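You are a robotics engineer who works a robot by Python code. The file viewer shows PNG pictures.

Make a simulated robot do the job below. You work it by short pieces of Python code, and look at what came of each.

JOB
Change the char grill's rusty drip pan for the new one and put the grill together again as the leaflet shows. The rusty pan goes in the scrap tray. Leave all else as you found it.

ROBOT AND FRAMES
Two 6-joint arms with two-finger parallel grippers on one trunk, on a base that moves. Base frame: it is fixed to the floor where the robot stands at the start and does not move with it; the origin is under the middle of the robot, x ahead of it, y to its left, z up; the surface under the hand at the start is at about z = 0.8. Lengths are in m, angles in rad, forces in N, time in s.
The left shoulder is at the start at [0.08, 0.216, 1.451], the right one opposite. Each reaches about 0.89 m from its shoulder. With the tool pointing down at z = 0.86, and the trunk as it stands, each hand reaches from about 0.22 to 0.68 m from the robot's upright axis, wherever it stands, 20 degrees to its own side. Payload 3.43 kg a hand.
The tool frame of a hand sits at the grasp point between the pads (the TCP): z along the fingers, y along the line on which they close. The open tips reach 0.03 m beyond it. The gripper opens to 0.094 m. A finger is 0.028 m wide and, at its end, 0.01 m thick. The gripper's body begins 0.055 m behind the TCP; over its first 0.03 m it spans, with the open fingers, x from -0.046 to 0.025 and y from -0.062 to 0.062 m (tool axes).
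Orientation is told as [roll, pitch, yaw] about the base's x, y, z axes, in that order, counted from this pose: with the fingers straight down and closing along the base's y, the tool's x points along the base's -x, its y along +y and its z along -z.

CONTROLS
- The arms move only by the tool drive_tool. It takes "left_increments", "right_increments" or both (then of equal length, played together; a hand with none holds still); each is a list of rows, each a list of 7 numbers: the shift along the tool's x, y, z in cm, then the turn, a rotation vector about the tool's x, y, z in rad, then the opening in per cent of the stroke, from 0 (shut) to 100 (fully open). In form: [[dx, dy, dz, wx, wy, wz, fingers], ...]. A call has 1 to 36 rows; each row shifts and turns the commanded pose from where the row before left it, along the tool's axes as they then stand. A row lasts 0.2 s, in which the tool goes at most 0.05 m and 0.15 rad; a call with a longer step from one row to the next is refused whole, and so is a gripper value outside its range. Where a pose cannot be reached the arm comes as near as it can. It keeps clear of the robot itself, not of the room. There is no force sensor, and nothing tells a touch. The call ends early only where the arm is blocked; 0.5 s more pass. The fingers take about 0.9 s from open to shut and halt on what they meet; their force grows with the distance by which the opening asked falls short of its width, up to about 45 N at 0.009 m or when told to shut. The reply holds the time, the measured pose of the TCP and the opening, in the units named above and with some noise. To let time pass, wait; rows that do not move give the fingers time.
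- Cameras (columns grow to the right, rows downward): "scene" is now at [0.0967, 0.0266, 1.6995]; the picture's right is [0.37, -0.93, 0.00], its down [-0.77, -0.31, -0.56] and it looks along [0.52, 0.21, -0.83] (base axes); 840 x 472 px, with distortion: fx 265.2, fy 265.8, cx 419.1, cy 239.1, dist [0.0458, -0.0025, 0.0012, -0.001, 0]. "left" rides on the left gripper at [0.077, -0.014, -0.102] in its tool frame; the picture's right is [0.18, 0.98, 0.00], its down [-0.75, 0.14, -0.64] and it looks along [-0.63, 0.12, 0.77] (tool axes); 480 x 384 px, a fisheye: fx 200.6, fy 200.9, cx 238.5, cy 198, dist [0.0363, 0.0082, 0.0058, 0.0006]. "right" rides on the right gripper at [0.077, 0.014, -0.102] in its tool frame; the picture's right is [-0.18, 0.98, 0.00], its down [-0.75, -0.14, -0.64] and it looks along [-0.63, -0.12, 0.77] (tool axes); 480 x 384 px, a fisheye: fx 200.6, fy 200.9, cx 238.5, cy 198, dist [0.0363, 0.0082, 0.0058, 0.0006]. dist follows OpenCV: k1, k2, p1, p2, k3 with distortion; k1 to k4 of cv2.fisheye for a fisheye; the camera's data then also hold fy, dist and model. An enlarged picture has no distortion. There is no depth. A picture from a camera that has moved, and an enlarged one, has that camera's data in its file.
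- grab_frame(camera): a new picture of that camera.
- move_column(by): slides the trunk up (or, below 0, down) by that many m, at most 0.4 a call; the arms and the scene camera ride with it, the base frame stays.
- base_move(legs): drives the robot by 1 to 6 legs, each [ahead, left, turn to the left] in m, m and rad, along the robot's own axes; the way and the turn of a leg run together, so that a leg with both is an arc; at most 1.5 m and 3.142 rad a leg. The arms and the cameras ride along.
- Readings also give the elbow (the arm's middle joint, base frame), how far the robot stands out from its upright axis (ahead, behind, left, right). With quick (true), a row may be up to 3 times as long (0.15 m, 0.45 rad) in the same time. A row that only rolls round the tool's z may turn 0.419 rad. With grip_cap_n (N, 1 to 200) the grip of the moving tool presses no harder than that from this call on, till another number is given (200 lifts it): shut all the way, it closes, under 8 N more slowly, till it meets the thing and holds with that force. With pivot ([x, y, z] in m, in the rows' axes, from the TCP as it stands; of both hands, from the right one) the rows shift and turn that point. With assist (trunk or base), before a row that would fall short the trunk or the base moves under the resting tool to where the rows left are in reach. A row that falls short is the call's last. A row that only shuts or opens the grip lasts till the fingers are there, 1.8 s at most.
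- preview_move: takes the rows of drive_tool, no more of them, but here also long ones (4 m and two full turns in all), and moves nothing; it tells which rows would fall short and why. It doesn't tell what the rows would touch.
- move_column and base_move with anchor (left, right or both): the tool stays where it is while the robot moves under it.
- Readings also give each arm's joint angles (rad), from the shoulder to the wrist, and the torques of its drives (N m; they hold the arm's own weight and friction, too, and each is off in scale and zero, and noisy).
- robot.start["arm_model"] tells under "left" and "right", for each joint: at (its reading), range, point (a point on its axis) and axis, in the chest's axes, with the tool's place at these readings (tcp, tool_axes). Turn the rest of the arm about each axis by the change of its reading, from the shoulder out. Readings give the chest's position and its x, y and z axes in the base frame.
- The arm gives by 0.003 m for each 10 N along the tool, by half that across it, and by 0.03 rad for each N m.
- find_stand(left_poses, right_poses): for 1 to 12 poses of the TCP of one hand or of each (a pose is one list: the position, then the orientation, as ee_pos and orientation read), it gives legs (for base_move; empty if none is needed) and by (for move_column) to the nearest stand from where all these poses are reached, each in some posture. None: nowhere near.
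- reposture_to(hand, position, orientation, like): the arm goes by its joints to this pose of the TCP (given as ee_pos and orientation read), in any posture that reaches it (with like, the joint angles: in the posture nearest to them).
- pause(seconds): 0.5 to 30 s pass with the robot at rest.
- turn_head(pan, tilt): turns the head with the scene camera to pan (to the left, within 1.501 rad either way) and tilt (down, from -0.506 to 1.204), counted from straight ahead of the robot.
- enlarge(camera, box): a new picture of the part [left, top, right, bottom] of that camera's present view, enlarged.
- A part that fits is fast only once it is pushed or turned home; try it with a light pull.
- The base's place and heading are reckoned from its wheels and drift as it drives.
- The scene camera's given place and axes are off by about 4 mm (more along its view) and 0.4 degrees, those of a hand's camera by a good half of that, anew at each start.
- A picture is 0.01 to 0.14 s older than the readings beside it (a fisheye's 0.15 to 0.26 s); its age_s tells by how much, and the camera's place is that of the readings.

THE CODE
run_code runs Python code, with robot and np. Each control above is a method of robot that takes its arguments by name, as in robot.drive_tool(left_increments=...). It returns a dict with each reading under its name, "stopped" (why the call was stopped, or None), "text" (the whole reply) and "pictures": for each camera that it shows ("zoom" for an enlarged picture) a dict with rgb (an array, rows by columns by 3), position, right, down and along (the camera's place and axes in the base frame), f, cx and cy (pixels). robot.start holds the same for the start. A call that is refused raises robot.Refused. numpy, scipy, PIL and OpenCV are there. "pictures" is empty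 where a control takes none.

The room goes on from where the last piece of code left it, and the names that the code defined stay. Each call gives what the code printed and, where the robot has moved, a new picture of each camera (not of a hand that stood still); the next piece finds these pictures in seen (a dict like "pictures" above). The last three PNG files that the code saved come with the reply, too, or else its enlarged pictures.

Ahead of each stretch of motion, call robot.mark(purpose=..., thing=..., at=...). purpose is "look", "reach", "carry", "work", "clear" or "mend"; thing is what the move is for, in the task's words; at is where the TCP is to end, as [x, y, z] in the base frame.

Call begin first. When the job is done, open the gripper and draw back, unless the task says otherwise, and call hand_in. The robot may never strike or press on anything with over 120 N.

Request:
begin()

```text
The code runs in /workdir/runs/start0.
time_s: 0.0
left_ee_pos: [0.4937, 0.4449, 1.013]
left_orientation: [0.0, 0.001, 0.0]
left_width: 0.0944
left_joint angles: [0.506, 0.372, 0.0, 1.607, 0.0, -1.981, -0.506]
left_joint torques: [-2.2, 12.68, -0.33, 8.17, 0.01, 0.01, -0.25]
left_elbow: [0.2235, 0.2965, 1.1273]
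right_ee_pos: [0.5518, -0.0896, 0.9857]
right_orientation: [-0.001, 0.001, 0.0]
right_width: 0.0937
right_joint angles: [-0.26, 0.4, 0.0, 1.478, 0.0, -1.878, 0.26]
right_joint torques: [0.55, 12.81, 0.35, 9.12, -0.15, -0.11, -0.07]
right_elbow: [0.248, -0.171, 1.1299]
trunk travel left (down, up): [-0.782, 0.058]
robot x, y, heading: [-0.0035, 0.0002, 0.001]
stands out: [0.599, 0.332, 0.507, 0.304]
chest position: [0.0013, 0.0005, 1.4508]
chest axes: [[1.0, 0.0, -0.0002], [0.0, 1.0, -0.0001], [0.0002, 0.0001, 1.0]]
head pan, tilt: [0.38, 0.983]
at 0 s; pictures: scene, right, left
```

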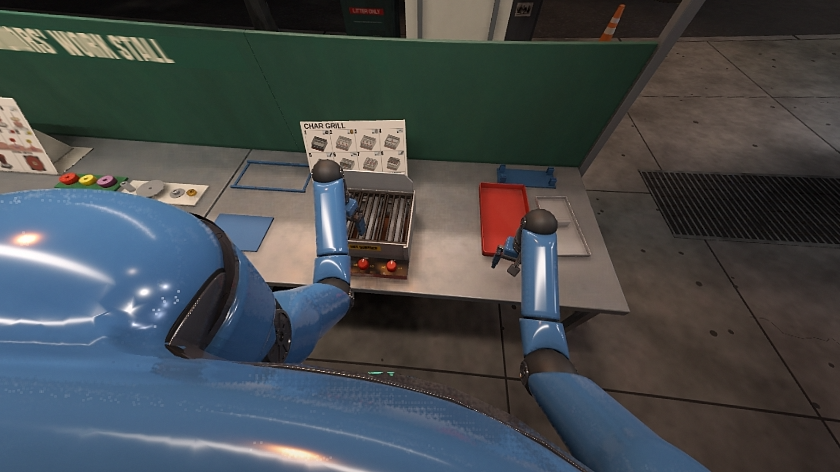

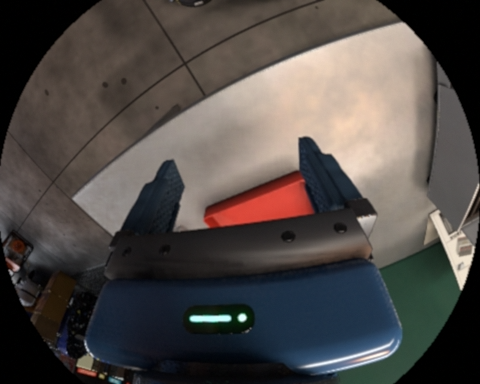

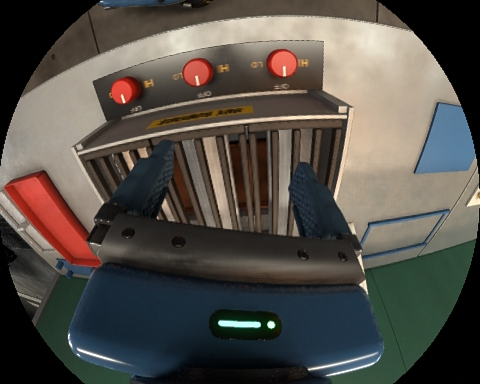

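```python
import os, json
from PIL import Image
print(robot.start.keys())
print(robot.start['arm_model'])
for k,v in robot.start['pictures'].items():
    print(k,{a:b for a,b in v.items() if a!='rgb'})
def sv(p,name,scale=1):
    im=Image.fromarray(p['rgb'] if isinstance(p,dict) else p)
    if scale!=1: im=im.resize((int(im.width*scale),int(im.height*scale)),Image.LANCZOS)
    im.save(name)
r=robot.enlarge(camera='scene',box=[295,112,415,180])
z=r['pictures']['zoom']; print(z['rgb'].shape,{a:b for a,b in z.items() if a!='rgb'})
sv(z,'leaf.png')
r=robot.enlarge(camera='scene',box=[310,170,450,290])
sv(r['pictures']['zoom'],'grill.png')
r=robot.enlarge(camera='scene',box=[460,150,610,280])
sv(r['pictures']['zoom'],'trays.png')
```

```text
dict_keys(['stopped', 'text', 'time_s', 'left_ee_pos', 'left_orientation', 'left_width', 'left_joint angles', 'left_joint torques', 'left_elbow', 'right_ee_pos', 'right_orientation', 'right_width', 'right_joint angles', 'right_joint torques', 'right_elbow', 'trunk travel left (down, up)', 'robot x, y, heading', 'stands out', 'chest position', 'chest axes', 'head pan, tilt', 'pictures', 'arm_model'])
{'left': {'at': [0.5058, 0.37228, 0.0, 1.60815, 0.0, -1.98043, -0.5058], 'range': [[-1.8675, 1.8675], [-1.15192, 2.16421], [0.0, 0.0], [0.03491, 2.56563], [-2.86234, 2.86234], [-2.00713, 2.00713], [-3.00197, 3.00197]], 'point': [[0.0796, 0.2155, 0.1021], [0.0796, 0.2155, 0.0002], [0.1143, 0.2347, -0.101], [0.2252, 0.2961, -0.3239], [0.3196, 0.3484, -0.3173], [0.4929, 0.4444, -0.2313], [0.4929, 0.4444, -0.3013]], 'axis': [[-0.0002, -0.0001, 1.0], [0.4845, -0.8748, 0.0001], [0.0, 0.0, 0.0], [0.4845, -0.8748, 0.0001], [-0.8024, -0.4444, -0.3984], [0.4845, -0.8748, 0.0], [-0.0002, -0.0001, 1.0]], 'slides': [False, False, False, False, False, False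, False], 'tcp': [0.4929, 0.4444, -0.4363], 'tool_axes': [[-1.0, 0.0, -0.0002], [0.0, 1.0, 0.0001], [0.0002, 0.0001, -1.0]]}, 'right': {'at': [-0.25988, 0.39933, 0.0, 1.47899, 0.0, -1.87832, 0.25988], 'range': [[-1.8675, 1.8675], [-1.15192, 2.16421], [0.0, 0.0], [0.03491, 2.56563], [-2.86234, 2.86234], [-2.00713, 2.00713], [-3.00197, 3.00197]], 'point': [[0.0796, -0.2157, 0.1021], [0.0796, -0.2157, 0.0002], [0.1205, -0.2049, -0.0999], [0.2489, -0.1708, -0.3193], [0.3533, -0.143, -0.3237], [0.5522, -0.0901, -0.2583], [0.5522, -0.0901, -0.3283]], 'axis': [[0.0002, 0.0001, -1.0], [0.2569, -0.9664, 0.0], [0.0, 0.0, 0.0], [0.2569, -0.9664, 0.0], [0.921, 0.2448, 0.303], [0.2569, -0.9664, 0.0001], [0.0003, 0.0, -1.0]], 'slides': [False, False, False, False, False, False, False], 'tcp': [0.5523, -0.0901, -0.4633], 'tool_axes': [[-1.0, 0.0, -0.0003], [0.0, 1.0, 0.0], [0.0003, 0.0, -1.0]]}}
scene {'position': array([0.0967, 0.0266, 1.6995]), 'right': array([ 0.3713, -0.9285,  0.    ]), 'down': array([-0.7723, -0.3088, -0.5552]), 'along': array([ 0.5155,  0.2061, -0.8317]), 'f': 265.2, 'cx': 419.1, 'cy': 239.1, 'fy': 265.8, 'dist': array([ 0.0458, -0.0025,  0.0012, -0.001 ,  0.    ]), 'model': 'radial', 'age_s': 0.044}
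right {'position': array([ 0.4766, -0.0756,  1.0884]), 'right': array([ 1.848e-01,  9.828e-01, -4.000e-04]), 'down': array([ 0.7532, -0.1414,  0.6424]), 'along': array([ 0.6313, -0.119 , -0.7664]), 'f': 200.6, 'cx': 238.5, 'cy': 198.0, 'fy': 200.9, 'dist': array([0.0363, 0.0082, 0.0058, 0.0006]), 'model': 'fisheye', 'age_s': 0.22}
left {'position': array([0.4182, 0.4309, 1.1168]), 'right': array([-1.853e-01,  9.827e-01, -3.000e-04]), 'down': array([0.7533, 0.1422, 0.6421]), 'along': array([ 0.631 ,  0.1188, -0.7666]), 'f': 200.6, 'cx': 238.5, 'cy': 198.0, 'fy': 200.9, 'dist': array([0.0363, 0.0082, 0.0058, 0.0006]), 'model': 'fisheye', 'age_s': 0.234}
(475, 840, 3) {'position': array([0.0967, 0.0266, 1.6995]), 'right': array([ 0.3713, -0.9285,  0.    ]), 'down': array([-0.7723, -0.3088, -0.5552]), 'along': array([ 0.5155,  0.2061, -0.8317]), 'f': 1865.8, 'cx': 865.1, 'cy': 884.7, 'age_s': 0.044}
at 0 s; pictures: leaf.png, grill.png, trays.png
```

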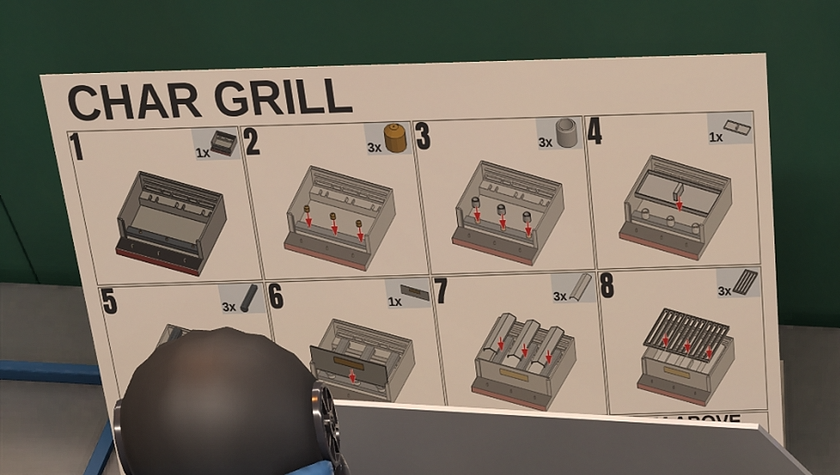

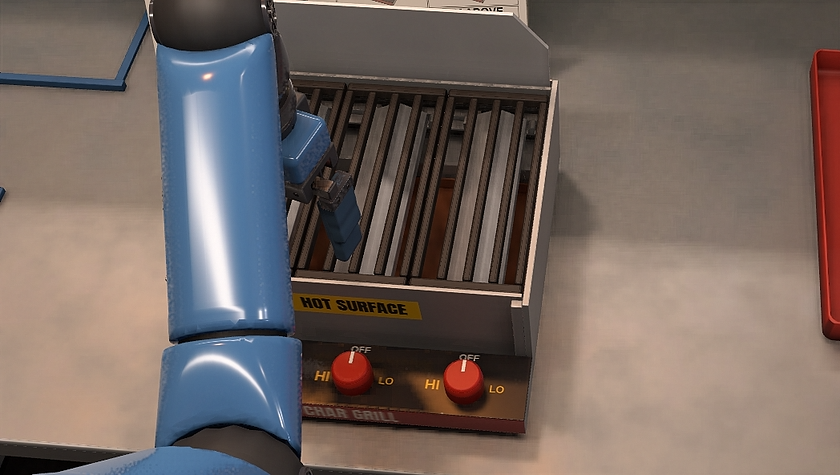

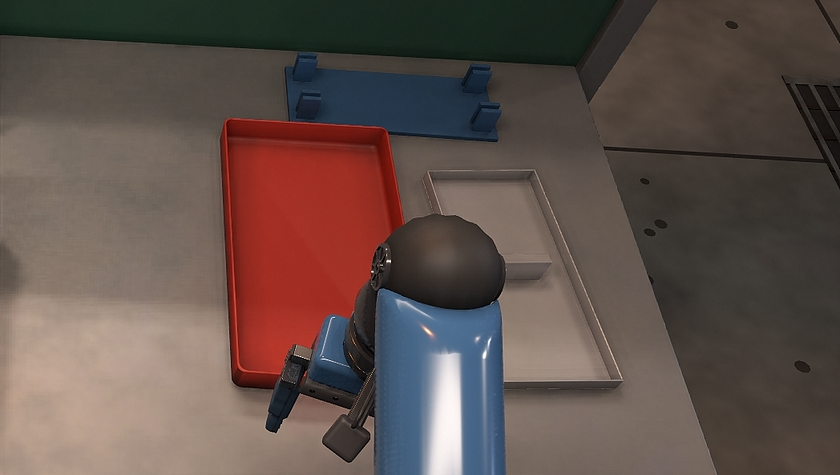

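```python
def zoom(box,name,cam='scene'):
    r=robot.enlarge(camera=cam,box=box)
    z=r['pictures']['zoom']; sv(z,name); return z
z1=zoom([300,125,360,175],'a.png')
z2=zoom([352,122,412,178],'b.png')
z3=zoom([130,140,320,270],'c.png')
```

```text
at 0 s; pictures: a.png, b.png, c.png
```

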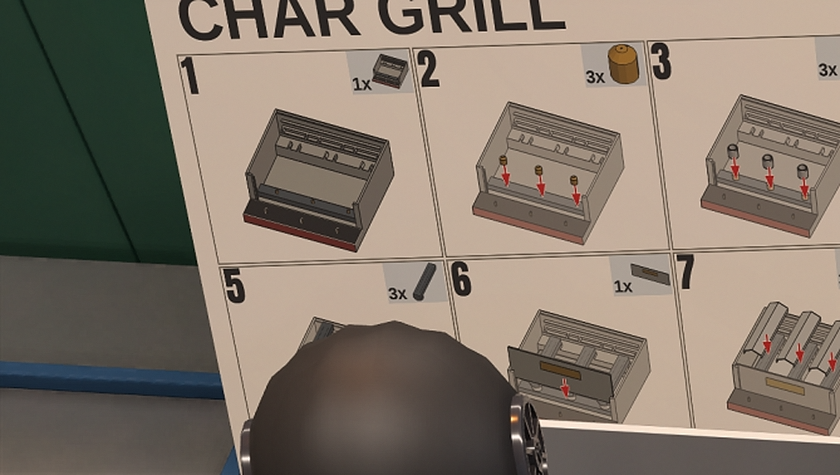

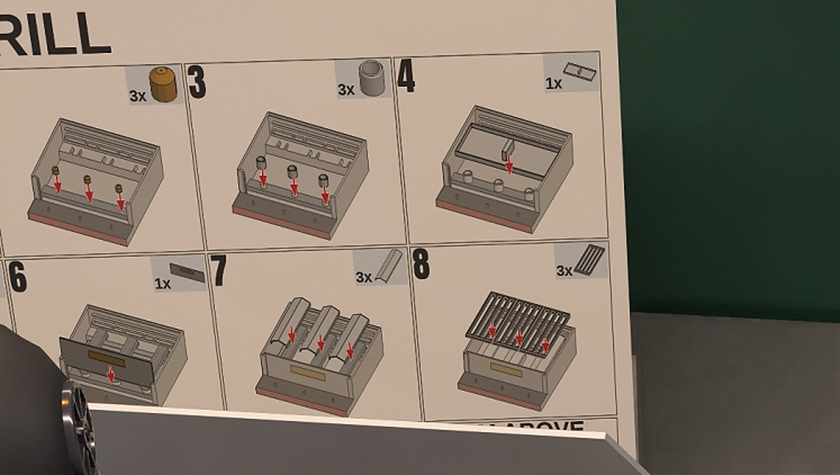

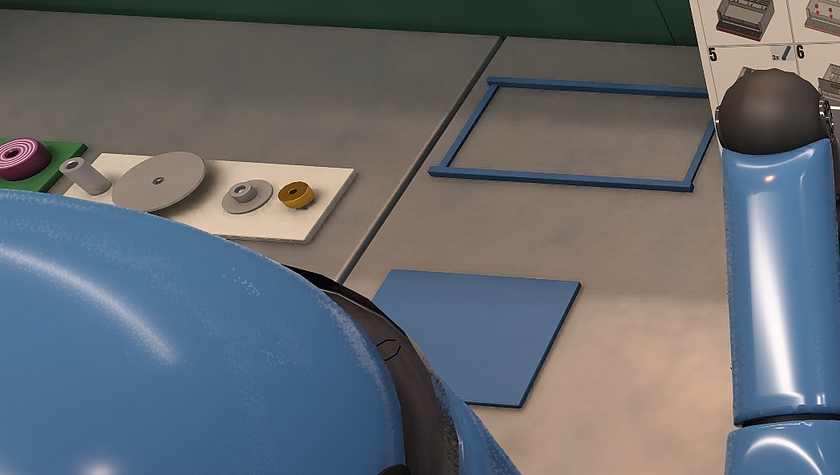

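```python
import cv2
from scipy.spatial.transform import Rotation as Rot
np.set_printoptions(precision=4,suppress=True,linewidth=150)
def ray(p,u,v):
    fy=p.get('fy',p['f'])
    K=np.array([[p['f'],0,p['cx']],[0,fy,p['cy']],[0,0,1.]])
    m=p.get('model')
    pt=np.array([[[u,v]]],float)
    if m=='fisheye':
        x=(u-p['cx'])/p['f']; y=(v-p['cy'])/fy
        rd=np.hypot(x,y); th=rd; k=p['dist']
        for i in range(20):
            f=th*(1+k[0]*th**2+k[1]*th**4+k[2]*th**6+k[3]*th**8)-rd
            th-=f/(1+3*k[0]*th**2+5*k[1]*th**4+7*k[2]*th**6+9*k[3]*th**8)
        d=np.array([x/max(rd,1e-9)*np.sin(th),y/max(rd,1e-9)*np.sin(th),np.cos(th)])
    elif m=='radial':
        q=cv2.undistortPointsIter(pt,K,np.array(p['dist'],float),None,None,(3,100,1e-9))[0,0]; d=np.array([q[0],q[1],1])
    else:
        d=np.array([(u-p['cx'])/p['f'],(v-p['cy'])/fy,1])
    w=d[0]*np.array(p['right'])+d[1]*np.array(p['down'])+d[2]*np.array(p['along'])
    return np.array(p['position']),w/np.linalg.norm(w)
def onz(p,u,v,z):
    o,d=ray(p,u,v); return o+d*(z-o[2])/d[2]
def proj(p,X):
    X=np.array(X,float)-np.array(p['position']); c=np.array([X@p['right'],X@p['down'],X@p['along']])
    fy=p.get('fy',p['f']); m=p.get('model')
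    if m=='fisheye':
        r=np.hypot(c[0],c[1]); th=np.arctan2(r,c[2]); k=p['dist']
        rd=th*(1+k[0]*th**2+k[1]*th**4+k[2]*th**6+k[3]*th**8); x,y=c[0]/max(r,1e-12)*rd,c[1]/max(r,1e-12)*rd
    else:
        x,y=c[0]/c[2],c[1]/c[2]
        if m=='radial':
            k1,k2,p1,p2,k3=p['dist']; r2=x*x+y*y; g=1+k1*r2+k2*r2**2+k3*r2**3
            x,y=x*g+2*p1*x*y+p2*(r2+2*x*x),y*g+p1*(r2+2*y*y)+2*p2*x*y
    return np.array([p['cx']+p['f']*x,p['cy']+fy*y])
def tri(*obs):
    A=np.zeros((3,3));b=np.zeros(3);R=[]
    for p,u,v in obs:
        o,d=ray(p,u,v);M=np.eye(3)-np.outer(d,d);A+=M;b+=M@o;R.append((o,M))
    X=np.linalg.solve(A,b); return X,[float(np.linalg.norm(M@(X-o))) for o,M in R]
S0=robot.start['pictures']['scene'];L0=robot.start['pictures']['left'];R0=robot.start['pictures']['right']
for n,(u,v) in dict(tabFR=(628,311),tabF=(360,291),tabBR=(579,168),tabB=(420,160),redFL=(483,255),redBL=(480,186),redBR=(526,187),panFR=(590,255),panBR=(566,198),panBL=(537,197),standBL=(497,167),standFR=(555,188),matBR=(273,217),matFR=(257,252),matBL=(220,214),frFL=(230,187),frBL=(245,161),frFR=(305,193),grFR=(408,279)).items():
    print(n,onz(S0,u,v,0.8))
zg=zoom([340,180,430,285],'a.png')
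sv(L0,'b.png',2)
zl=zoom([60,20,380,270],'c.png','left')
```

```text
tabFR [ 0.6467 -0.5135  0.8   ]
tabF [0.3678 0.3636 0.8   ]
tabBR [ 1.3294 -0.319   0.8   ]
tabB [1.1027 0.4238 0.8   ]
redFL [ 0.6779 -0.0104  0.8   ]
redBL [1.0377 0.0952 0.8   ]
redBR [ 1.1092 -0.1044  0.8   ]
panFR [ 0.8315 -0.3904  0.8   ]
panBR [ 1.1047 -0.2801  0.8   ]
panBL [ 1.0643 -0.1604  0.8   ]
standBL [1.1947 0.0506 0.8   ]
standFR [ 1.1507 -0.2282  0.8   ]
matBR [0.5288 0.8683 0.8   ]
matFR [0.3652 0.8118 0.8   ]
matBL [0.4604 1.0804 0.8   ]
frFL [0.5997 1.1572 0.8   ]
frBL [0.7657 1.219  0.8   ]
frFR [0.6956 0.8263 0.8   ]
grFR [0.4745 0.2219 0.8   ]
at 0 s; pictures: a.png, b.png, c.png
```

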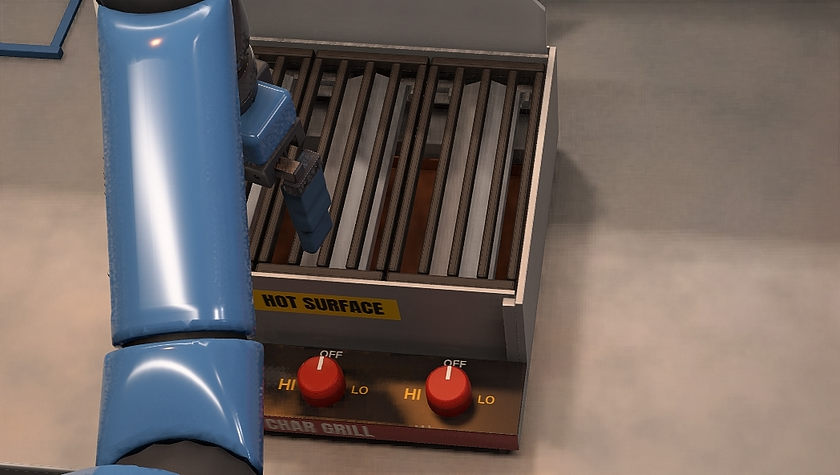

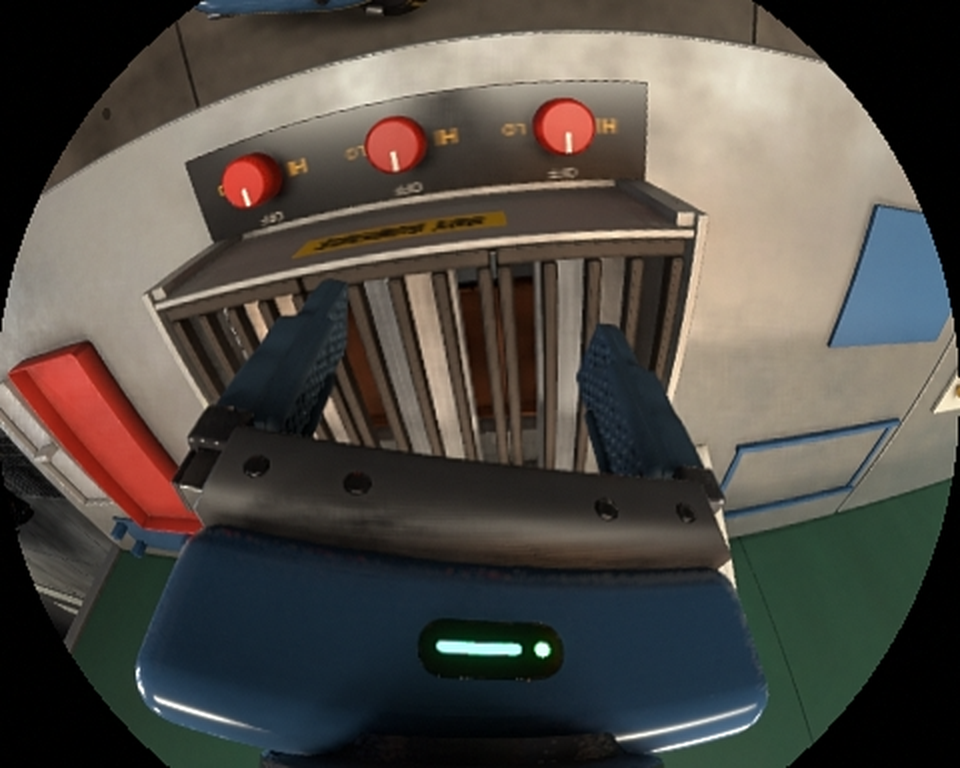

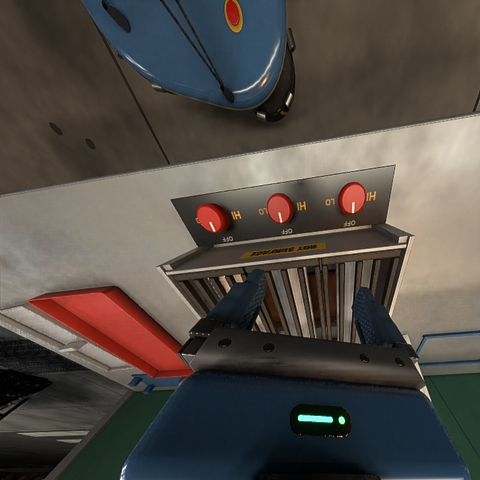

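```python
print('matFR',tri((z3,521,406),(L0,876/2,206/2)))
print('matBR',tri((z3,580,283),(L0,831/2,346/2)))
print('frame FR',tri((z3,692,187),(L0,738/2,446/2)))
print('frame FL',tri((z3,430,170),(L0,899/2,420/2)))
print('knobR',tri((zg,449,388),(L0,245/2,183/2)))
print('knobM',tri((zg,321,377),(L0,393/2,146/2)))
print('sideR top front',tri((zg,521,303),(L0,145/2,293/2)))
print('panel FR',tri((zg,519,435),(L0,186/2,162/2)))
zt=zoom([470,170,600,270],'a.png')
zr=zoom([150,120,370,260],'b.png','right')
zl=zoom([160,80,330,230],'c.png','left')
```

```text
matFR (array([0.3657, 0.8081, 0.8092]), [0.0022583365440897343, 0.0022583365440896133])
matBR (array([0.5154, 0.8397, 0.8265]), [0.0009420867263654978, 0.0009420867263653375])
frame FR (array([0.6888, 0.8187, 0.8168]), [0.0037080768235222975, 0.003708076823522446])
frame FL (array([0.5923, 1.1341, 0.8183]), [0.0021489582454245495, 0.0021489582454246887])
knobR (array([0.4773, 0.2841, 0.8564]), [0.0011065461033691324, 0.0011065461033692799])
knobM (array([0.448 , 0.3839, 0.8541]), [0.00026544344974216346, 0.0002654434497422421])
sideR top front (array([0.5301, 0.2426, 0.9278]), [0.00016810288477685912, 0.0001681028847770181])
panel FR (array([0.4672, 0.2212, 0.837 ]), [0.00015932221290856894, 0.00015932221290852907])
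at 0 s; pictures: a.png, b.png, c.png
```

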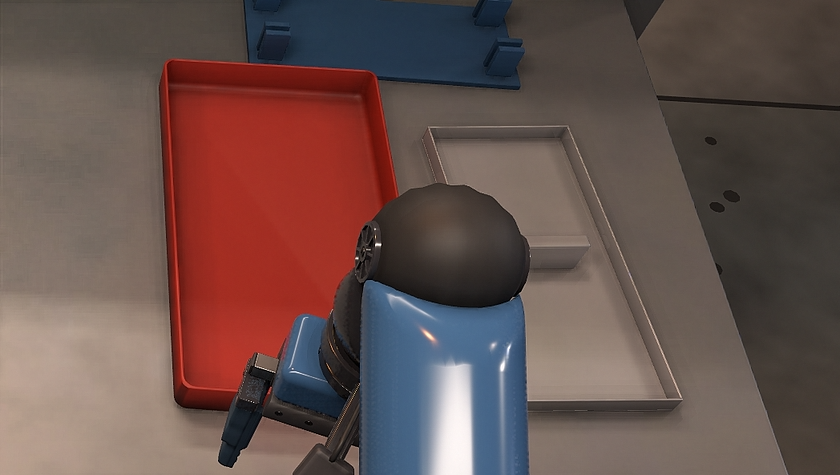

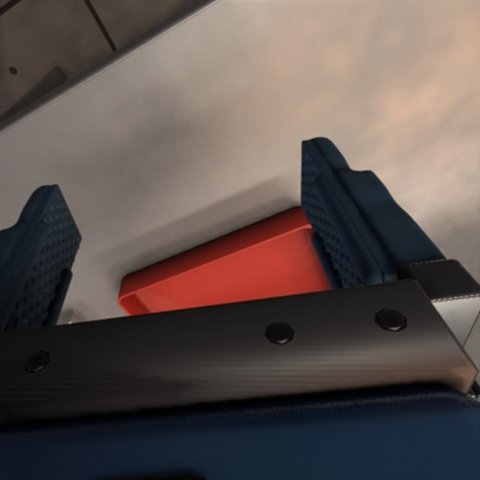

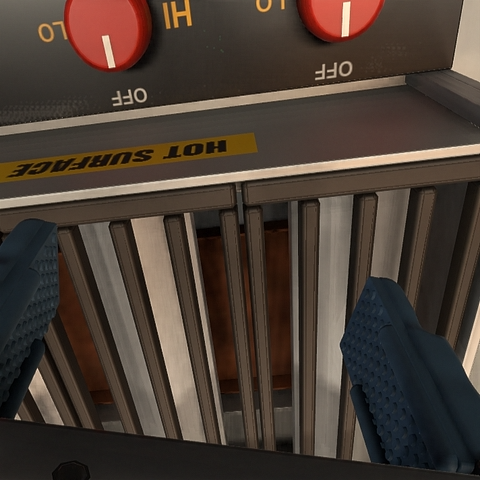

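```python
TH=0.307
def T(p): 
    c,s=np.cos(TH),np.sin(TH); return np.array([p[0]*c+p[1]*s,-p[0]*s+p[1]*c,p[2]])
def B(q):
    c,s=np.cos(TH),np.sin(TH); return np.array([q[0]*c-q[1]*s,q[0]*s+q[1]*c,q[2]])
za=zoom([488,155,566,199],'a.png')
zb=zoom([345,172,425,257],'b.png')
zc=zoom([340,225,420,285],'c.png')
```

```text
at 0 s; pictures: a.png, b.png, c.png
```

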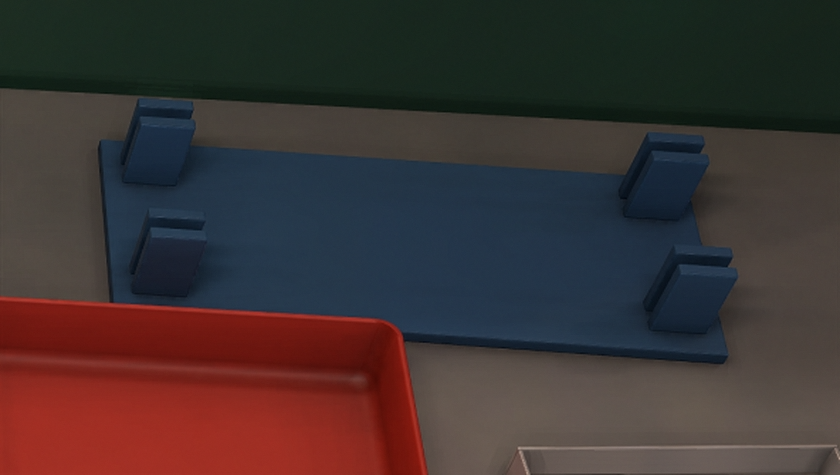

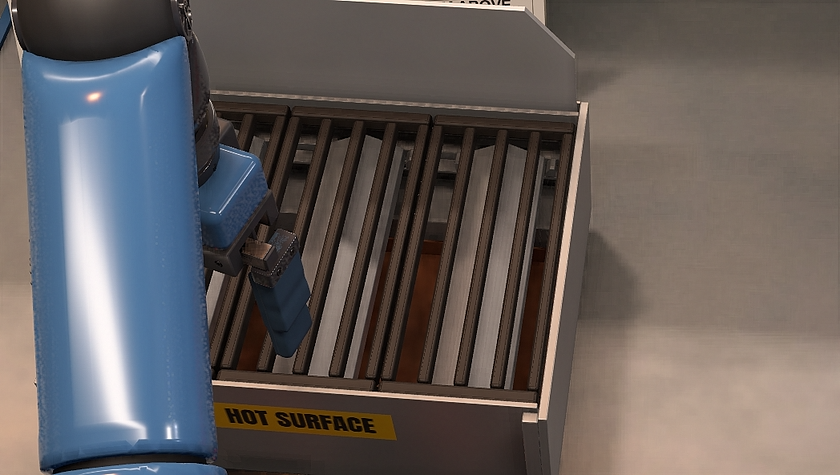

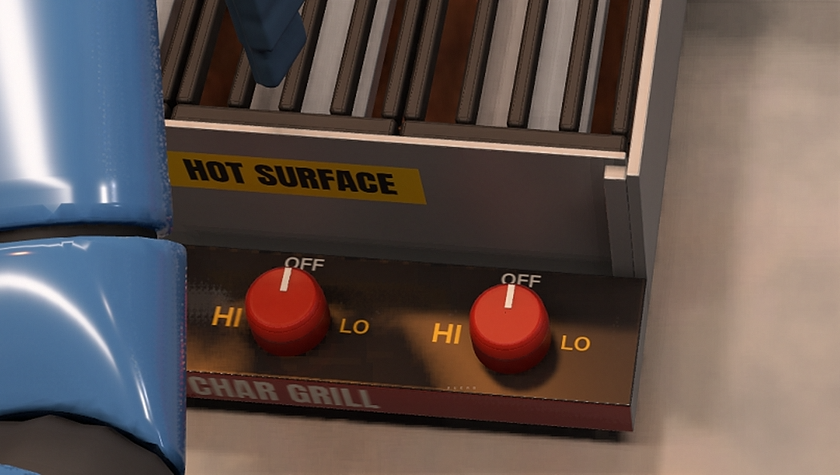

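```python
for n,(u,v) in dict(wallFR=(547,421),wallBR=(588,103),plateR=(537,405),plateL=(215,382),g3BL=(435,116),g3BR=(574,124),g3FL=(381,389),g3FR=(537,401),g2BL=(294,108),g2BR=(430,116),g2FR=(376,388),b1=(387,377),b2=(425,379),b3=(462,382),b4=(498,385),b5=(533,388),b1b=(437,129),b2b=(469,131),b3b=(503,133),b4b=(535,135),b5b=(567,137)).items():
    print(n,T(onz(zb,u,v,0.928)))
for n,(u,v) in dict(FR=(727,357),BL=(100,141),p1=(150,184),p2=(160,295),p3=(652,218),p4=(680,332)).items(): print('stand',n,T(onz(za,u,v,0.805)))
for n,(u,v) in dict(BL=(429,127),BR=(567,126),FR=(682,400),hR=(588,241)).items(): print('pan',n,T(onz(zt,u,v,0.815)),T(onz(zt,u,v,0.84)))
for n,(u,v) in dict(BL=(165,60),BR=(378,71),FL=(179,388)).items(): print('red',n,T(onz(zt,u,v,0.83)))
AM=robot.start['arm_model']
def fk(h,q):
    m=AM[h];R=np.eye(3);t=np.zeros(3);pts=[]
    for i in range(7):
        a=np.array(m['axis'][i]);p=np.array(m['point'][i]); pts.append(R@p+t)
        if np.linalg.norm(a)<0.5: continue
        Ri=Rot.from_rotvec(a/np.linalg.norm(a)*(q[i]-m['at'][i])).as_matrix()
        t=R@(p-Ri@p)+t;R=R@Ri
    return R@np.array(m['tcp'])+t,R@np.array(m['tool_axes']).T,pts
for h in('left','right'):
    p,R,pts=fk(h,[0]*7);print(h,p,R,np.array(pts))
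```

```text
wallFR [0.5768 0.0697 0.928 ]
wallBR [0.8439 0.0664 0.928 ]
plateR [0.5879 0.077  0.928 ]
plateL [0.5901 0.2784 0.928 ]
g3BL [0.8235 0.1731 0.928 ]
g3BR [0.8231 0.0746 0.928 ]
g3FL [0.5925 0.1746 0.928 ]
g3FR [0.5908 0.0773 0.928 ]
g2BL [0.8238 0.2739 0.928 ]
g2BR [0.8232 0.1766 0.928 ]
g2FR [0.593  0.1778 0.928 ]
b1 [0.6016 0.1723 0.928 ]
b2 [0.6019 0.1485 0.928 ]
b3 [0.6013 0.1252 0.928 ]
b4 [0.6008 0.1026 0.928 ]
b5 [0.6001 0.0807 0.928 ]
b1b [0.8113 0.17   0.928 ]
b2b [0.811  0.1474 0.928 ]
b3b [0.8109 0.1234 0.928 ]
b4b [0.8107 0.1009 0.928 ]
b5b [0.8104 0.0784 0.928 ]
stand FR [ 1.0227 -0.5658  0.805 ]
stand BL [ 1.1396 -0.3094  0.805 ]
stand p1 [ 1.1128 -0.3293  0.805 ]
stand p2 [ 1.0425 -0.3269  0.805 ]
stand p3 [ 1.1071 -0.5503  0.805 ]
stand p4 [ 1.0363 -0.5487  0.805 ]
pan BL [ 0.9534 -0.4635  0.815 ] [ 0.9293 -0.4505  0.84  ]
pan BR [ 0.9642 -0.5932  0.815 ] [ 0.9398 -0.5765  0.84  ]
pan FR [ 0.6667 -0.6175  0.815 ] [ 0.6507 -0.6001  0.84  ]
pan hR [ 0.8266 -0.5803  0.815 ] [ 0.8061 -0.564   0.84  ]
red BL [ 1.0083 -0.217   0.83  ]
red BR [ 1.0084 -0.4192  0.83  ]
red FL [ 0.6389 -0.2084  0.83  ]
left [ 0.0798  0.2155 -0.8848] [[-1.      0.0001  0.0002]
 [ 0.0001  1.     -0.    ]
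 [-0.0002 -0.     -1.    ]] [[ 0.0796  0.2155  0.1021]
 [ 0.0796  0.2155  0.0002]
 [ 0.0797  0.2155 -0.1085]
 [ 0.1167  0.2155 -0.3622]
 [ 0.0798  0.2155 -0.4639]
 [ 0.0798  0.2155 -0.6798]
 [ 0.0798  0.2155 -0.7498]]
right [ 0.08   -0.2157 -0.8849] [[-1.     -0.0001  0.0003]
 [-0.0001  1.      0.0001]
 [-0.0003  0.0001 -1.    ]] [[ 0.0796 -0.2157  0.1021]
 [ 0.0796 -0.2157  0.0002]
 [ 0.0797 -0.2158 -0.1085]
 [ 0.1167 -0.2158 -0.3623]
 [ 0.0798 -0.2157 -0.4639]
 [ 0.0799 -0.2157 -0.6799]
 [ 0.0799 -0.2157 -0.7499]]
at 0 s; pictures: none, as the robot has not moved
```

```python
TH=0.296
zl1=zoom([90,0,270,90],'a.png','left')
zr1=zoom([100,0,300,100],'b.png','right')
zs=zoom([290,270,650,440],'c.png')
print(zl1['f'],zl1['cx'],zl1['cy'],zl1['along'])
```

```text
202.8 434.7 434.7 [ 0.631   0.1188 -0.7666]
at 0 s; pictures: a.png, b.png, c.png
```

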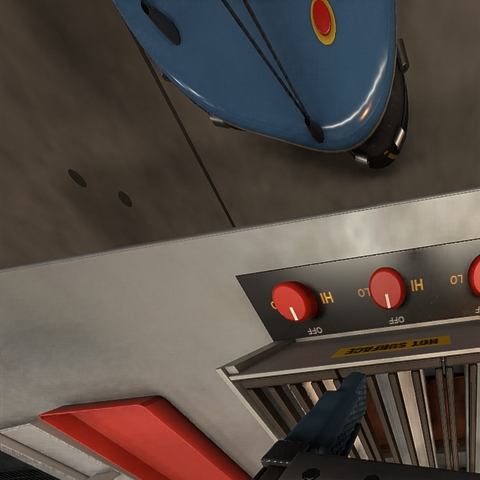

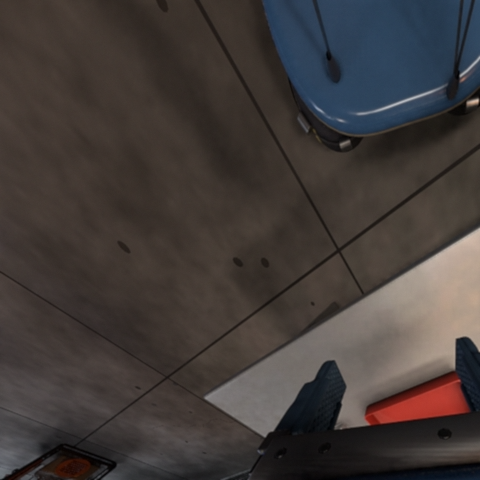

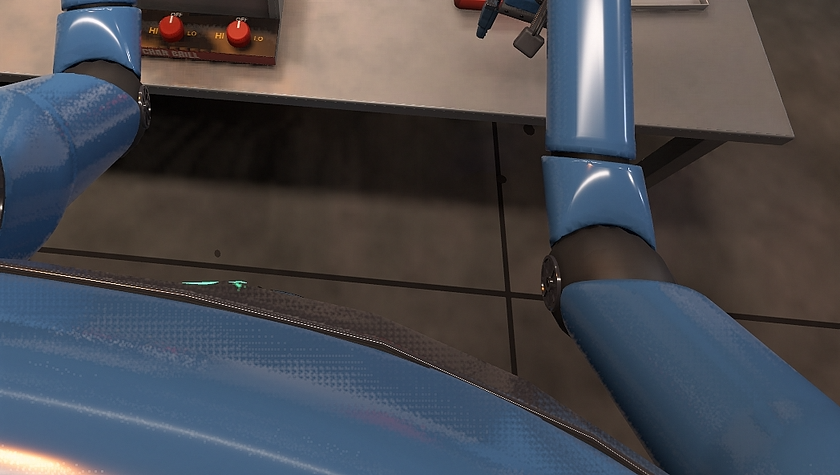

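```python
for z in (0.15,0.25,0.35): print(z,onz(zl1,330,152,z),onz(zr1,365,135,z),tri((zl1,316,130),(zr1,455,87)))
from scipy.optimize import least_squares
def Rtool(yaw,pitch=0,roll=0):
    return Rot.from_euler('xyz',[roll,pitch,yaw]).as_matrix()@np.diag([-1.,1,-1])
IDX=[0,1,3,4,5,6]
def ik(h,p,R,q0=None):
    m=AM[h];lo=np.array(m['range'])[IDX,0];hi=np.array(m['range'])[IDX,1]
    if q0 is None:
        s=1 if h=='left' else -1
        a=np.arctan2(p[1]-s*0.2156,p[0]-0.08); yaw=np.arctan2(-R[1,0],-R[0,0])
        q0=np.array([s*a,0.5,0,1.1,0,-1.6,(yaw-a)*(1 if h=='left' else -1)])
    def f(x):
        q=np.zeros(7);q[IDX]=x;pp,RR,_=fk(h,q)
        return np.r_[pp-p,0.2*Rot.from_matrix(RR@R.T).as_rotvec()]
    r=least_squares(f,np.clip(np.array(q0)[IDX],lo+1e-3,hi-1e-3),bounds=(lo,hi))
    q=np.zeros(7);q[IDX]=r.x
    return q,np.linalg.norm(r.fun)
def test(u0,v0,zc,items,dh=0):
    for n,h,(u,v,z),yaw in items:
        c,s=np.cos(dh),np.sin(dh);du,dv=u-u0,v-v0
        q,e=ik(h,np.array([c*du+s*dv,-s*du+c*dv,z-zc]),Rtool(yaw-dh))
        print(f'{n:14s}{h:6s}',np.round(q,2),round(e,4))
items=[('grateL','left',(0.708,0.327,0.945),0),('grateL up','left',(0.708,0.327,1.01),0),('grateM up','left',(0.708,0.226,1.01),0),('plate','left',(0.59,0.226,0.93),np.pi/2),('plate up','left',(0.59,0.226,1.03),np.pi/2),
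('setL','left',(0.62,0.66,0.835),0),('setL2','left',(0.62,0.78,0.835),0),
('grateR','right',(0.708,0.125,0.945),0),('grateR up','right',(0.708,0.125,1.01),0),('pan','right',(0.70,0.226,0.85),0),('pan up','right',(0.70,0.226,1.0),0),
('scrap','right',(0.82,-0.315,0.85),-np.pi/2),('new','right',(0.80,-0.525,0.85),-np.pi/2),('setR','right',(0.6,-0.05,0.835),0),('setR2','right',(0.85,-0.05,0.835),0)]
for zc in (1.45,1.40):
    print(zc);test(0.22,0.0,zc,items)
```

```text
0.15 [0.23   0.0895 0.15  ] [ 0.2152 -0.1256  0.15  ] (array([0.2289, 0.1094, 0.2869]), [0.0011792120008495663, 0.0011792120008495954])
0.25 [0.2495 0.1248 0.25  ] [ 0.2431 -0.1203  0.25  ] (array([0.2289, 0.1094, 0.2869]), [0.0011792120008495663, 0.0011792120008495954])
0.35 [0.2689 0.1601 0.35  ] [ 0.2709 -0.1149  0.35  ] (array([0.2289, 0.1094, 0.2869]), [0.0011792120008495663, 0.0011792120008495954])
1.45
grateL        left   [ 0.27  0.2   0.    1.64  0.   -1.84 -0.27] 0.0
grateL up     left   [ 0.27  0.23  0.    1.8   0.   -2.01 -0.27] 0.0048
grateM up     left   [ 0.03  0.19  0.    1.85  0.   -2.01 -0.03] 0.0075
plate         left   [ 0.04 -0.17  0.    2.01  0.   -1.84  1.53] 0.0
plate up      left   [ 0.04 -0.17  0.    2.28  0.   -2.01  1.53] 0.026
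setL          left   [ 0.95  0.83  0.    0.22 -0.   -1.04 -0.95] 0.0003
setL2         left   [ 1.05  0.87  0.    0.22 -0.   -0.9  -1.05] 0.0656
grateR        right  [-0.7   0.52  0.    1.15  0.   -1.67  0.7 ] 0.0
grateR up     right  [-0.7   0.54  0.    1.33  0.   -1.87  0.7 ] 0.0
pan           right  [-0.83  0.87  0.    0.22  0.   -1.01  0.83] 0.024
pan up        right  [-0.83  0.76  0.    0.9   0.   -1.66  0.83] 0.0
scrap         right  [ 0.19  0.58  0.    0.74 -0.   -1.32  1.38] 0.0
new           right  [ 0.55  0.87  0.    0.22 -0.   -1.03  1.02] 0.0189
setR          right  [-0.5  -0.03  0.    1.57  0.   -1.54  0.5 ] 0.0
setR2         right  [-0.29  0.84  0.    0.22  0.   -1.    0.29] 0.0171
1.4
grateL        left   [ 0.27  0.23  0.    1.76  0.   -1.99 -0.27] 0.0
grateL up     left   [ 0.27  0.22  0.    1.92  0.   -2.01 -0.27] 0.0331
grateM up     left   [ 0.03  0.17  0.    1.98  0.   -2.01 -0.03] 0.0356
plate         left   [ 0.04 -0.14  0.    2.14  0.   -2.    1.53] 0.0
plate up      left   [ 0.04 -0.19  0.    2.42  0.   -2.01  1.53] 0.0524
setL          left   [ 0.95  0.62  0.    0.8  -0.   -1.41 -0.95] 0.0
setL2         left   [ 1.05  0.94  0.    0.22 -0.   -1.02 -1.05] 0.0444
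grateR        right  [-0.7   0.53  0.    1.29  0.   -1.82  0.7 ] 0.0
grateR up     right  [-0.7   0.57  0.    1.43  0.   -2.    0.7 ] 0.0
pan           right  [-0.83  0.94  0.    0.22  0.   -1.15  0.83] 0.0036
pan up        right  [-0.83  0.77  0.    1.04  0.   -1.81  0.83] 0.0
scrap         right  [ 0.19  0.53  0.    1.   -0.   -1.53  1.38] 0.0
new           right  [ 0.55  0.87  0.    0.37 -0.   -1.24  1.02] 0.0
setR          right  [-0.5  -0.04  0.    1.74  0.   -1.7   0.5 ] 0.0
setR2         right  [-0.29  0.79  0.    0.48  0.   -1.27  0.29] 0.0
at 0 s; pictures: none, as the robot has not moved
```

```python
print(T(onz(zb,430,243,0.83)),T(onz(zl,230,236,0.83)),T(onz(zl,240,405,0.83)))
print('splash',T(onz(zb,525,7,1.0)),T(onz(zb,525,7,0.98)),T(onz(zb,576,56,0.97)))
L1=np.hypot(0.0371,0.3624);L2=np.hypot(0.0371,0.3176);a1=np.arctan2(0.0371,0.3624);a2=-np.arctan2(0.0371,0.3176)
def planar(r,dz):
    # wrist at horizontal r, dz below shoulder -> shoulder, elbow, wrist(abs)
    d=np.hypot(r,dz)
    if d>L1+L2-1e-4: return None
    g=np.arccos((d*d-L1*L1-L2*L2)/(2*L1*L2)); ph=np.arctan2(r,dz)-np.arctan2(L2*np.sin(g),L1+L2*np.cos(g))
    return ph-a1,g+a1-a2,ph+g-a2
for zc in (1.509,1.48,1.45,1.42,1.39,1.36):
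    s=''
    for z in (0.835,0.86,0.9,0.95,0.98,1.0,1.03,1.06):
        rr=[r for r in np.arange(0.1,0.7,0.005) if (p:=planar(r,zc-z-0.205)) and p[2]<1.99 and p[1]>0.45 and p[1]<2.5]
        s+=f' z{z}:'+(f'{rr[0]:.2f}-{rr[-1]:.2f}' if rr else '   none  ')
    print(zc,s)
```

```text
[0.7849 0.1901 0.83  ] [0.6571 0.2825 0.83  ] [0.808  0.2765 0.83  ]
splash [0.8589 0.1191 1.    ] [0.8806 0.1226 0.98  ] [0.8462 0.0837 0.97  ]
1.509  z0.835:0.10-0.49 z0.86:0.10-0.51 z0.9:0.10-0.55 z0.95:0.10-0.58 z0.98:0.10-0.60 z1.0:0.10-0.61 z1.03:0.10-0.62 z1.06:0.16-0.63
1.48  z0.835:0.10-0.52 z0.86:0.10-0.54 z0.9:0.10-0.57 z0.95:0.10-0.60 z0.98:0.10-0.61 z1.0:0.10-0.62 z1.03:0.16-0.63 z1.06:0.50-0.64
1.45  z0.835:0.10-0.54 z0.86:0.10-0.56 z0.9:0.10-0.59 z0.95:0.10-0.61 z0.98:0.12-0.63 z1.0:0.16-0.63 z1.03:0.50-0.64 z1.06:0.54-0.65
1.42  z0.835:0.10-0.56 z0.86:0.10-0.58 z0.9:0.10-0.60 z0.95:0.12-0.63 z0.98:0.46-0.64 z1.0:0.50-0.64 z1.03:0.54-0.65 z1.06:0.57-0.66
1.39  z0.835:0.10-0.58 z0.86:0.10-0.60 z0.9:0.10-0.62 z0.95:0.46-0.64 z0.98:0.52-0.65 z1.0:0.54-0.65 z1.03:0.57-0.66 z1.06:0.60-0.67
1.36  z0.835:0.10-0.60 z0.86:0.10-0.61 z0.9:0.14-0.63 z0.95:0.52-0.65 z0.98:0.55-0.66 z1.0:0.57-0.66 z1.03:0.60-0.67 z1.06:0.62-0.67
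at 0 s; pictures: none, as the robot has not moved
```

```python
def plane(p,a,b):
    o,d1=ray(p,*a);o,d2=ray(p,*b);n=np.cross(d1,d2);return o,n/np.linalg.norm(n)
def hit(p,u,v,pl):
    o,d=ray(p,u,v);return o+d*((pl[0]-o)@pl[1])/(d@pl[1])
pl=plane(zl1,(310,115),(234,0))
print(hit(zr1,458,75,pl),hit(zr1,468,0,pl))
sv(L0['rgb'][:80,60:300],'a.png',4); sv(R0['rgb'][:80,100:340],'b.png',4)
try:
    P=[[*B((0.71,0.327,0.875)),0,0,TH],[*B((0.725,0.226,0.85)),0,0,TH],[*B((0.80,-0.525,0.85)),0,0,TH-np.pi/2]]
    print(robot.find_stand(right_poses=P))
except Exception as e: print(e)
```

```text
[0.2199 0.1114 0.3059] [0.1951 0.0972 0.4273]
{'stopped': None, 'text': 'legs: [[0.3, 0.15, 0.0], [0.0, 0.0, 0.524]]\nby: -0.1', 'legs': [[0.3, 0.15, 0.0], [0.0, 0.0, 0.524]], 'by': -0.1, 'pictures': {}}
at 0 s; pictures: scene, a.png, b.png
```

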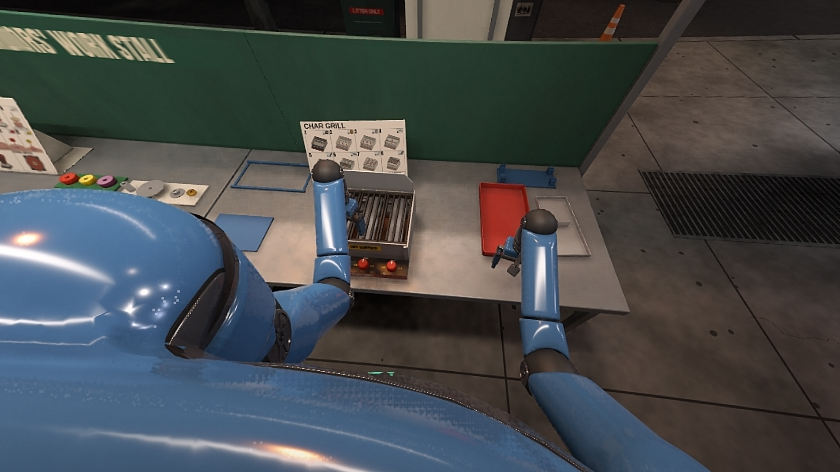

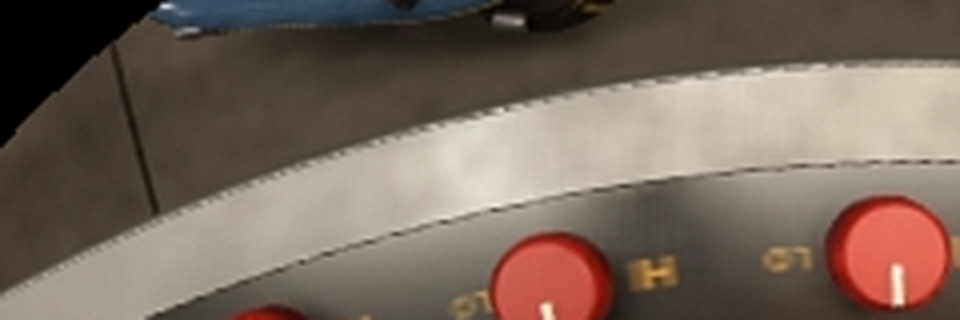

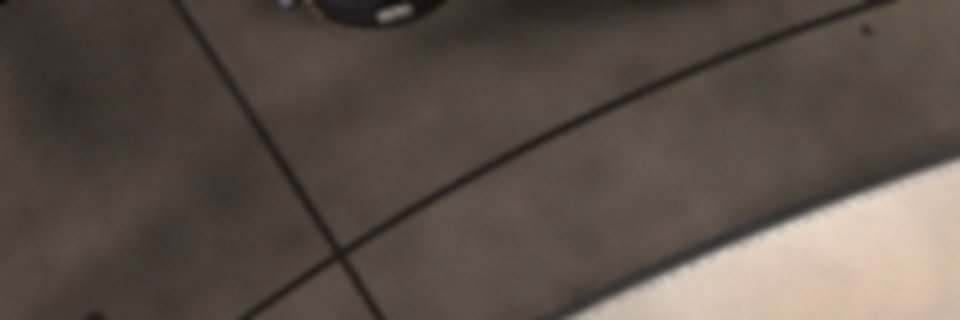

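```python
print(max(planar(r,1.4508-0.9857-0.205)[2] for r in np.arange(0.2,0.5,0.01)))
def show(r):
    print('stopped',r['stopped'])
    for h in('left','right'):
        o=r[h+'_orientation'];print(h,'T',T(r[h+'_ee_pos']),'rpy',np.round([o[0],o[1],o[2]-TH],3),'w',r[h+'_width'],'q',np.array(r[h+'_joint angles']))
    print('base',r['robot x, y, heading'],'chest',r['chest position'],'t',r['time_s'])
robot.mark(purpose='reach',thing='char grill grates',at=B((0.56,0.02,0.986)).tolist())
r=robot.base_move(legs=[[0,0,0.495]]);show(r);print(r['text'])
```

```text
2.0189707407468567
stopped None
left T [0.3937 0.5344 1.0138] rpy [ 0.001 -0.001  0.204] w 0.0944 q [ 0.506  0.372  0.     1.607  0.    -1.981 -0.506]
right T [0.5599 0.023  0.9868] rpy [0.    0.    0.205] w 0.0937 q [-0.26  0.4   0.    1.48  0.   -1.88  0.26]
base [-0.0002, 0.0046, 0.503] chest [0.0015, -0.0017, 1.4504] t 2.0
time_s: 2.0
left_ee_pos: [0.2207, 0.626, 1.0138]
left_orientation: [0.001, -0.001, 0.5]
left_width: 0.0944
left_joint angles: [0.506, 0.372, 0.0, 1.607, 0.0, -1.981, -0.506]
left_joint torques: [-2.44, 12.84, -0.11, 8.01, -0.11, 0.01, -0.25]
left_elbow: [0.0563, 0.364, 1.1267]
right_ee_pos: [0.5289, 0.1853, 0.9868]
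right_orientation: [0.0, 0.0, 0.501]
right_width: 0.0937
right_joint angles: [-0.26, 0.4, 0.0, 1.48, 0.0, -1.88, 0.26]
right_joint torques: [0.75, 12.83, 0.06, 9.44, -0.05, 0.01, -0.12]
right_elbow: [0.3028, -0.0295, 1.1291]
trunk travel left (down, up): [-0.782, 0.058]
robot x, y, heading: [-0.0002, 0.0046, 0.503]
stands out: [0.6, 0.388, 0.506, 0.367]
chest position: [0.0015, -0.0017, 1.4504]
chest axes: [[0.8771, 0.4802, -0.0004], [-0.4802, 0.8771, 0.0006], [0.0007, -0.0003, 1.0]]
head pan, tilt: [0.38, 0.983]
at 2 s; pictures: scene, right, left
```

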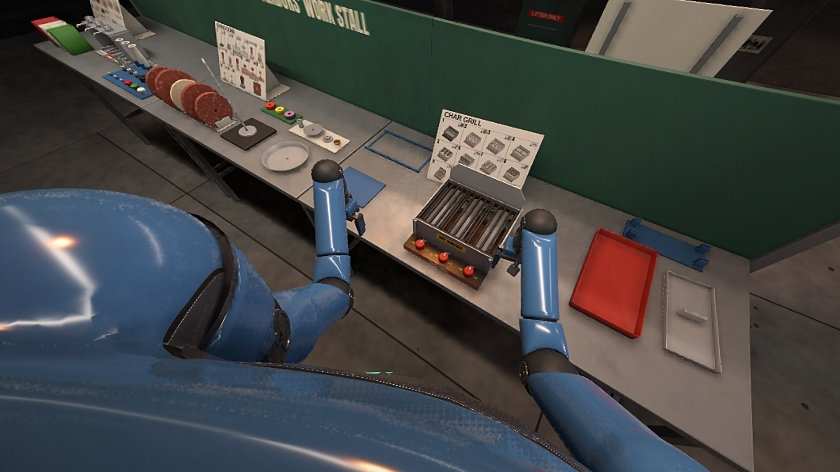

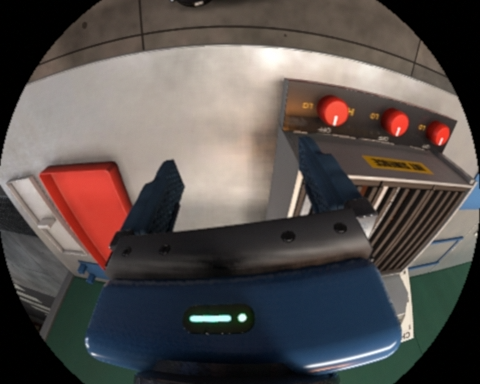

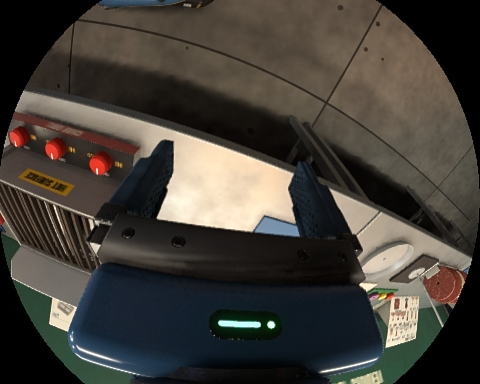

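```python
zA=zoom([422,105,552,195],'a.png')
zB=zoom([400,160,530,292],'b.png')
zC=zoom([655,265,735,380],'c.png')
```

```text
at 2 s; pictures: a.png, b.png, c.png
```

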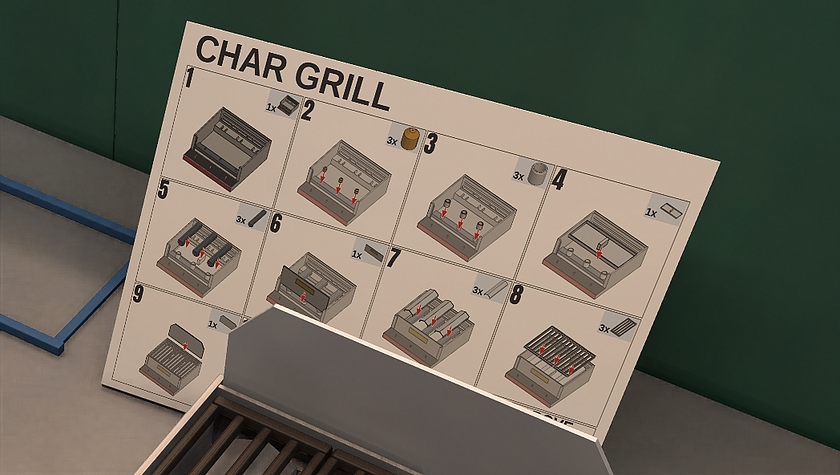

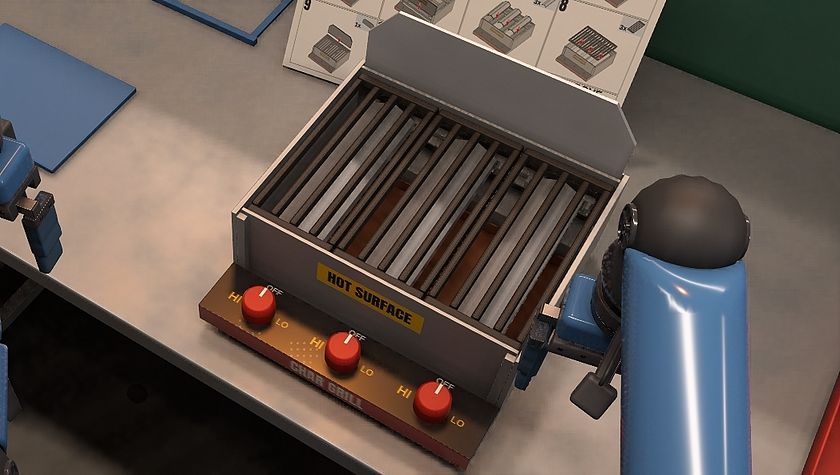

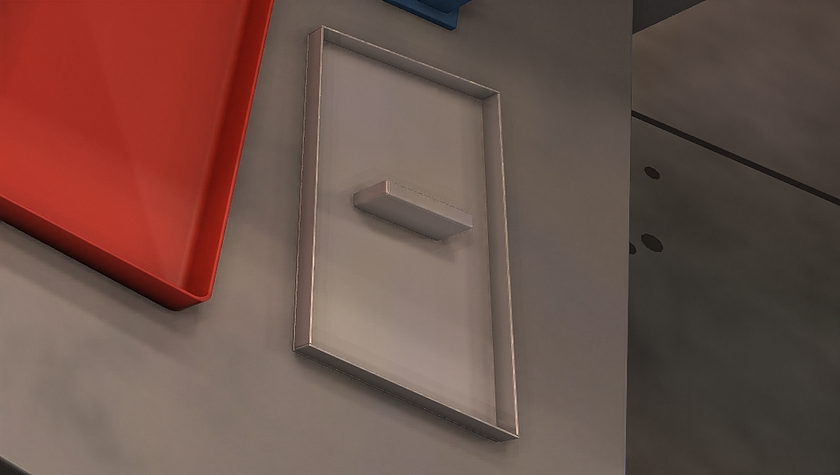

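```python
S1=seen['scene'];R1=seen['right'];L1p=seen['left']
r=robot.base_move(legs=[[0.255,0.008,0]],anchor='right');show(r);print(r['text'][:300])
if not r['stopped']:
    r=robot.turn_head(pan=-0.15,tilt=1.1);show(r)
```

```text
stopped None
left T [0.525  0.5642 1.0139] rpy [ 0.001 -0.001  0.202] w 0.0944 q [ 0.506  0.372  0.     1.607  0.    -1.981 -0.506]
right T [0.5566 0.0214 0.9863] rpy [0.    0.    0.203] w 0.0937 q [-0.349  0.042  0.     1.967  0.    -2.009  0.349]
base [0.1187, 0.0666, 0.496] chest [0.1162, 0.0678, 1.4502] t 5.5
time_s: 5.5
left_ee_pos: [0.3376, 0.6928, 1.0139]
left_orientation: [0.001, -0.001, 0.498]
left_width: 0.0944
left_joint angles: [0.506, 0.372, 0.0, 1.607, 0.0, -1.981, -0.506]
left_joint torques: [-2.16, 12.36, -0.13, 8.23, 0.01, 0.05, -0.24]
left_elbow: [0.1715, 0.4337, 1.1268]
right_ee_pos: [0.52
stopped None
left T [0.5254 0.5643 1.0137] rpy [ 0.001 -0.001  0.202] w 0.0944 q [ 0.506  0.372  0.     1.607  0.    -1.981 -0.506]
right T [0.5571 0.0214 0.9861] rpy [0.    0.    0.203] w 0.0937 q [-0.347  0.042  0.     1.967  0.    -2.009  0.347]
base [0.1187, 0.0666, 0.496] chest [0.1167, 0.0682, 1.4502] t 6.9
at 7 s; pictures: scene, left
```

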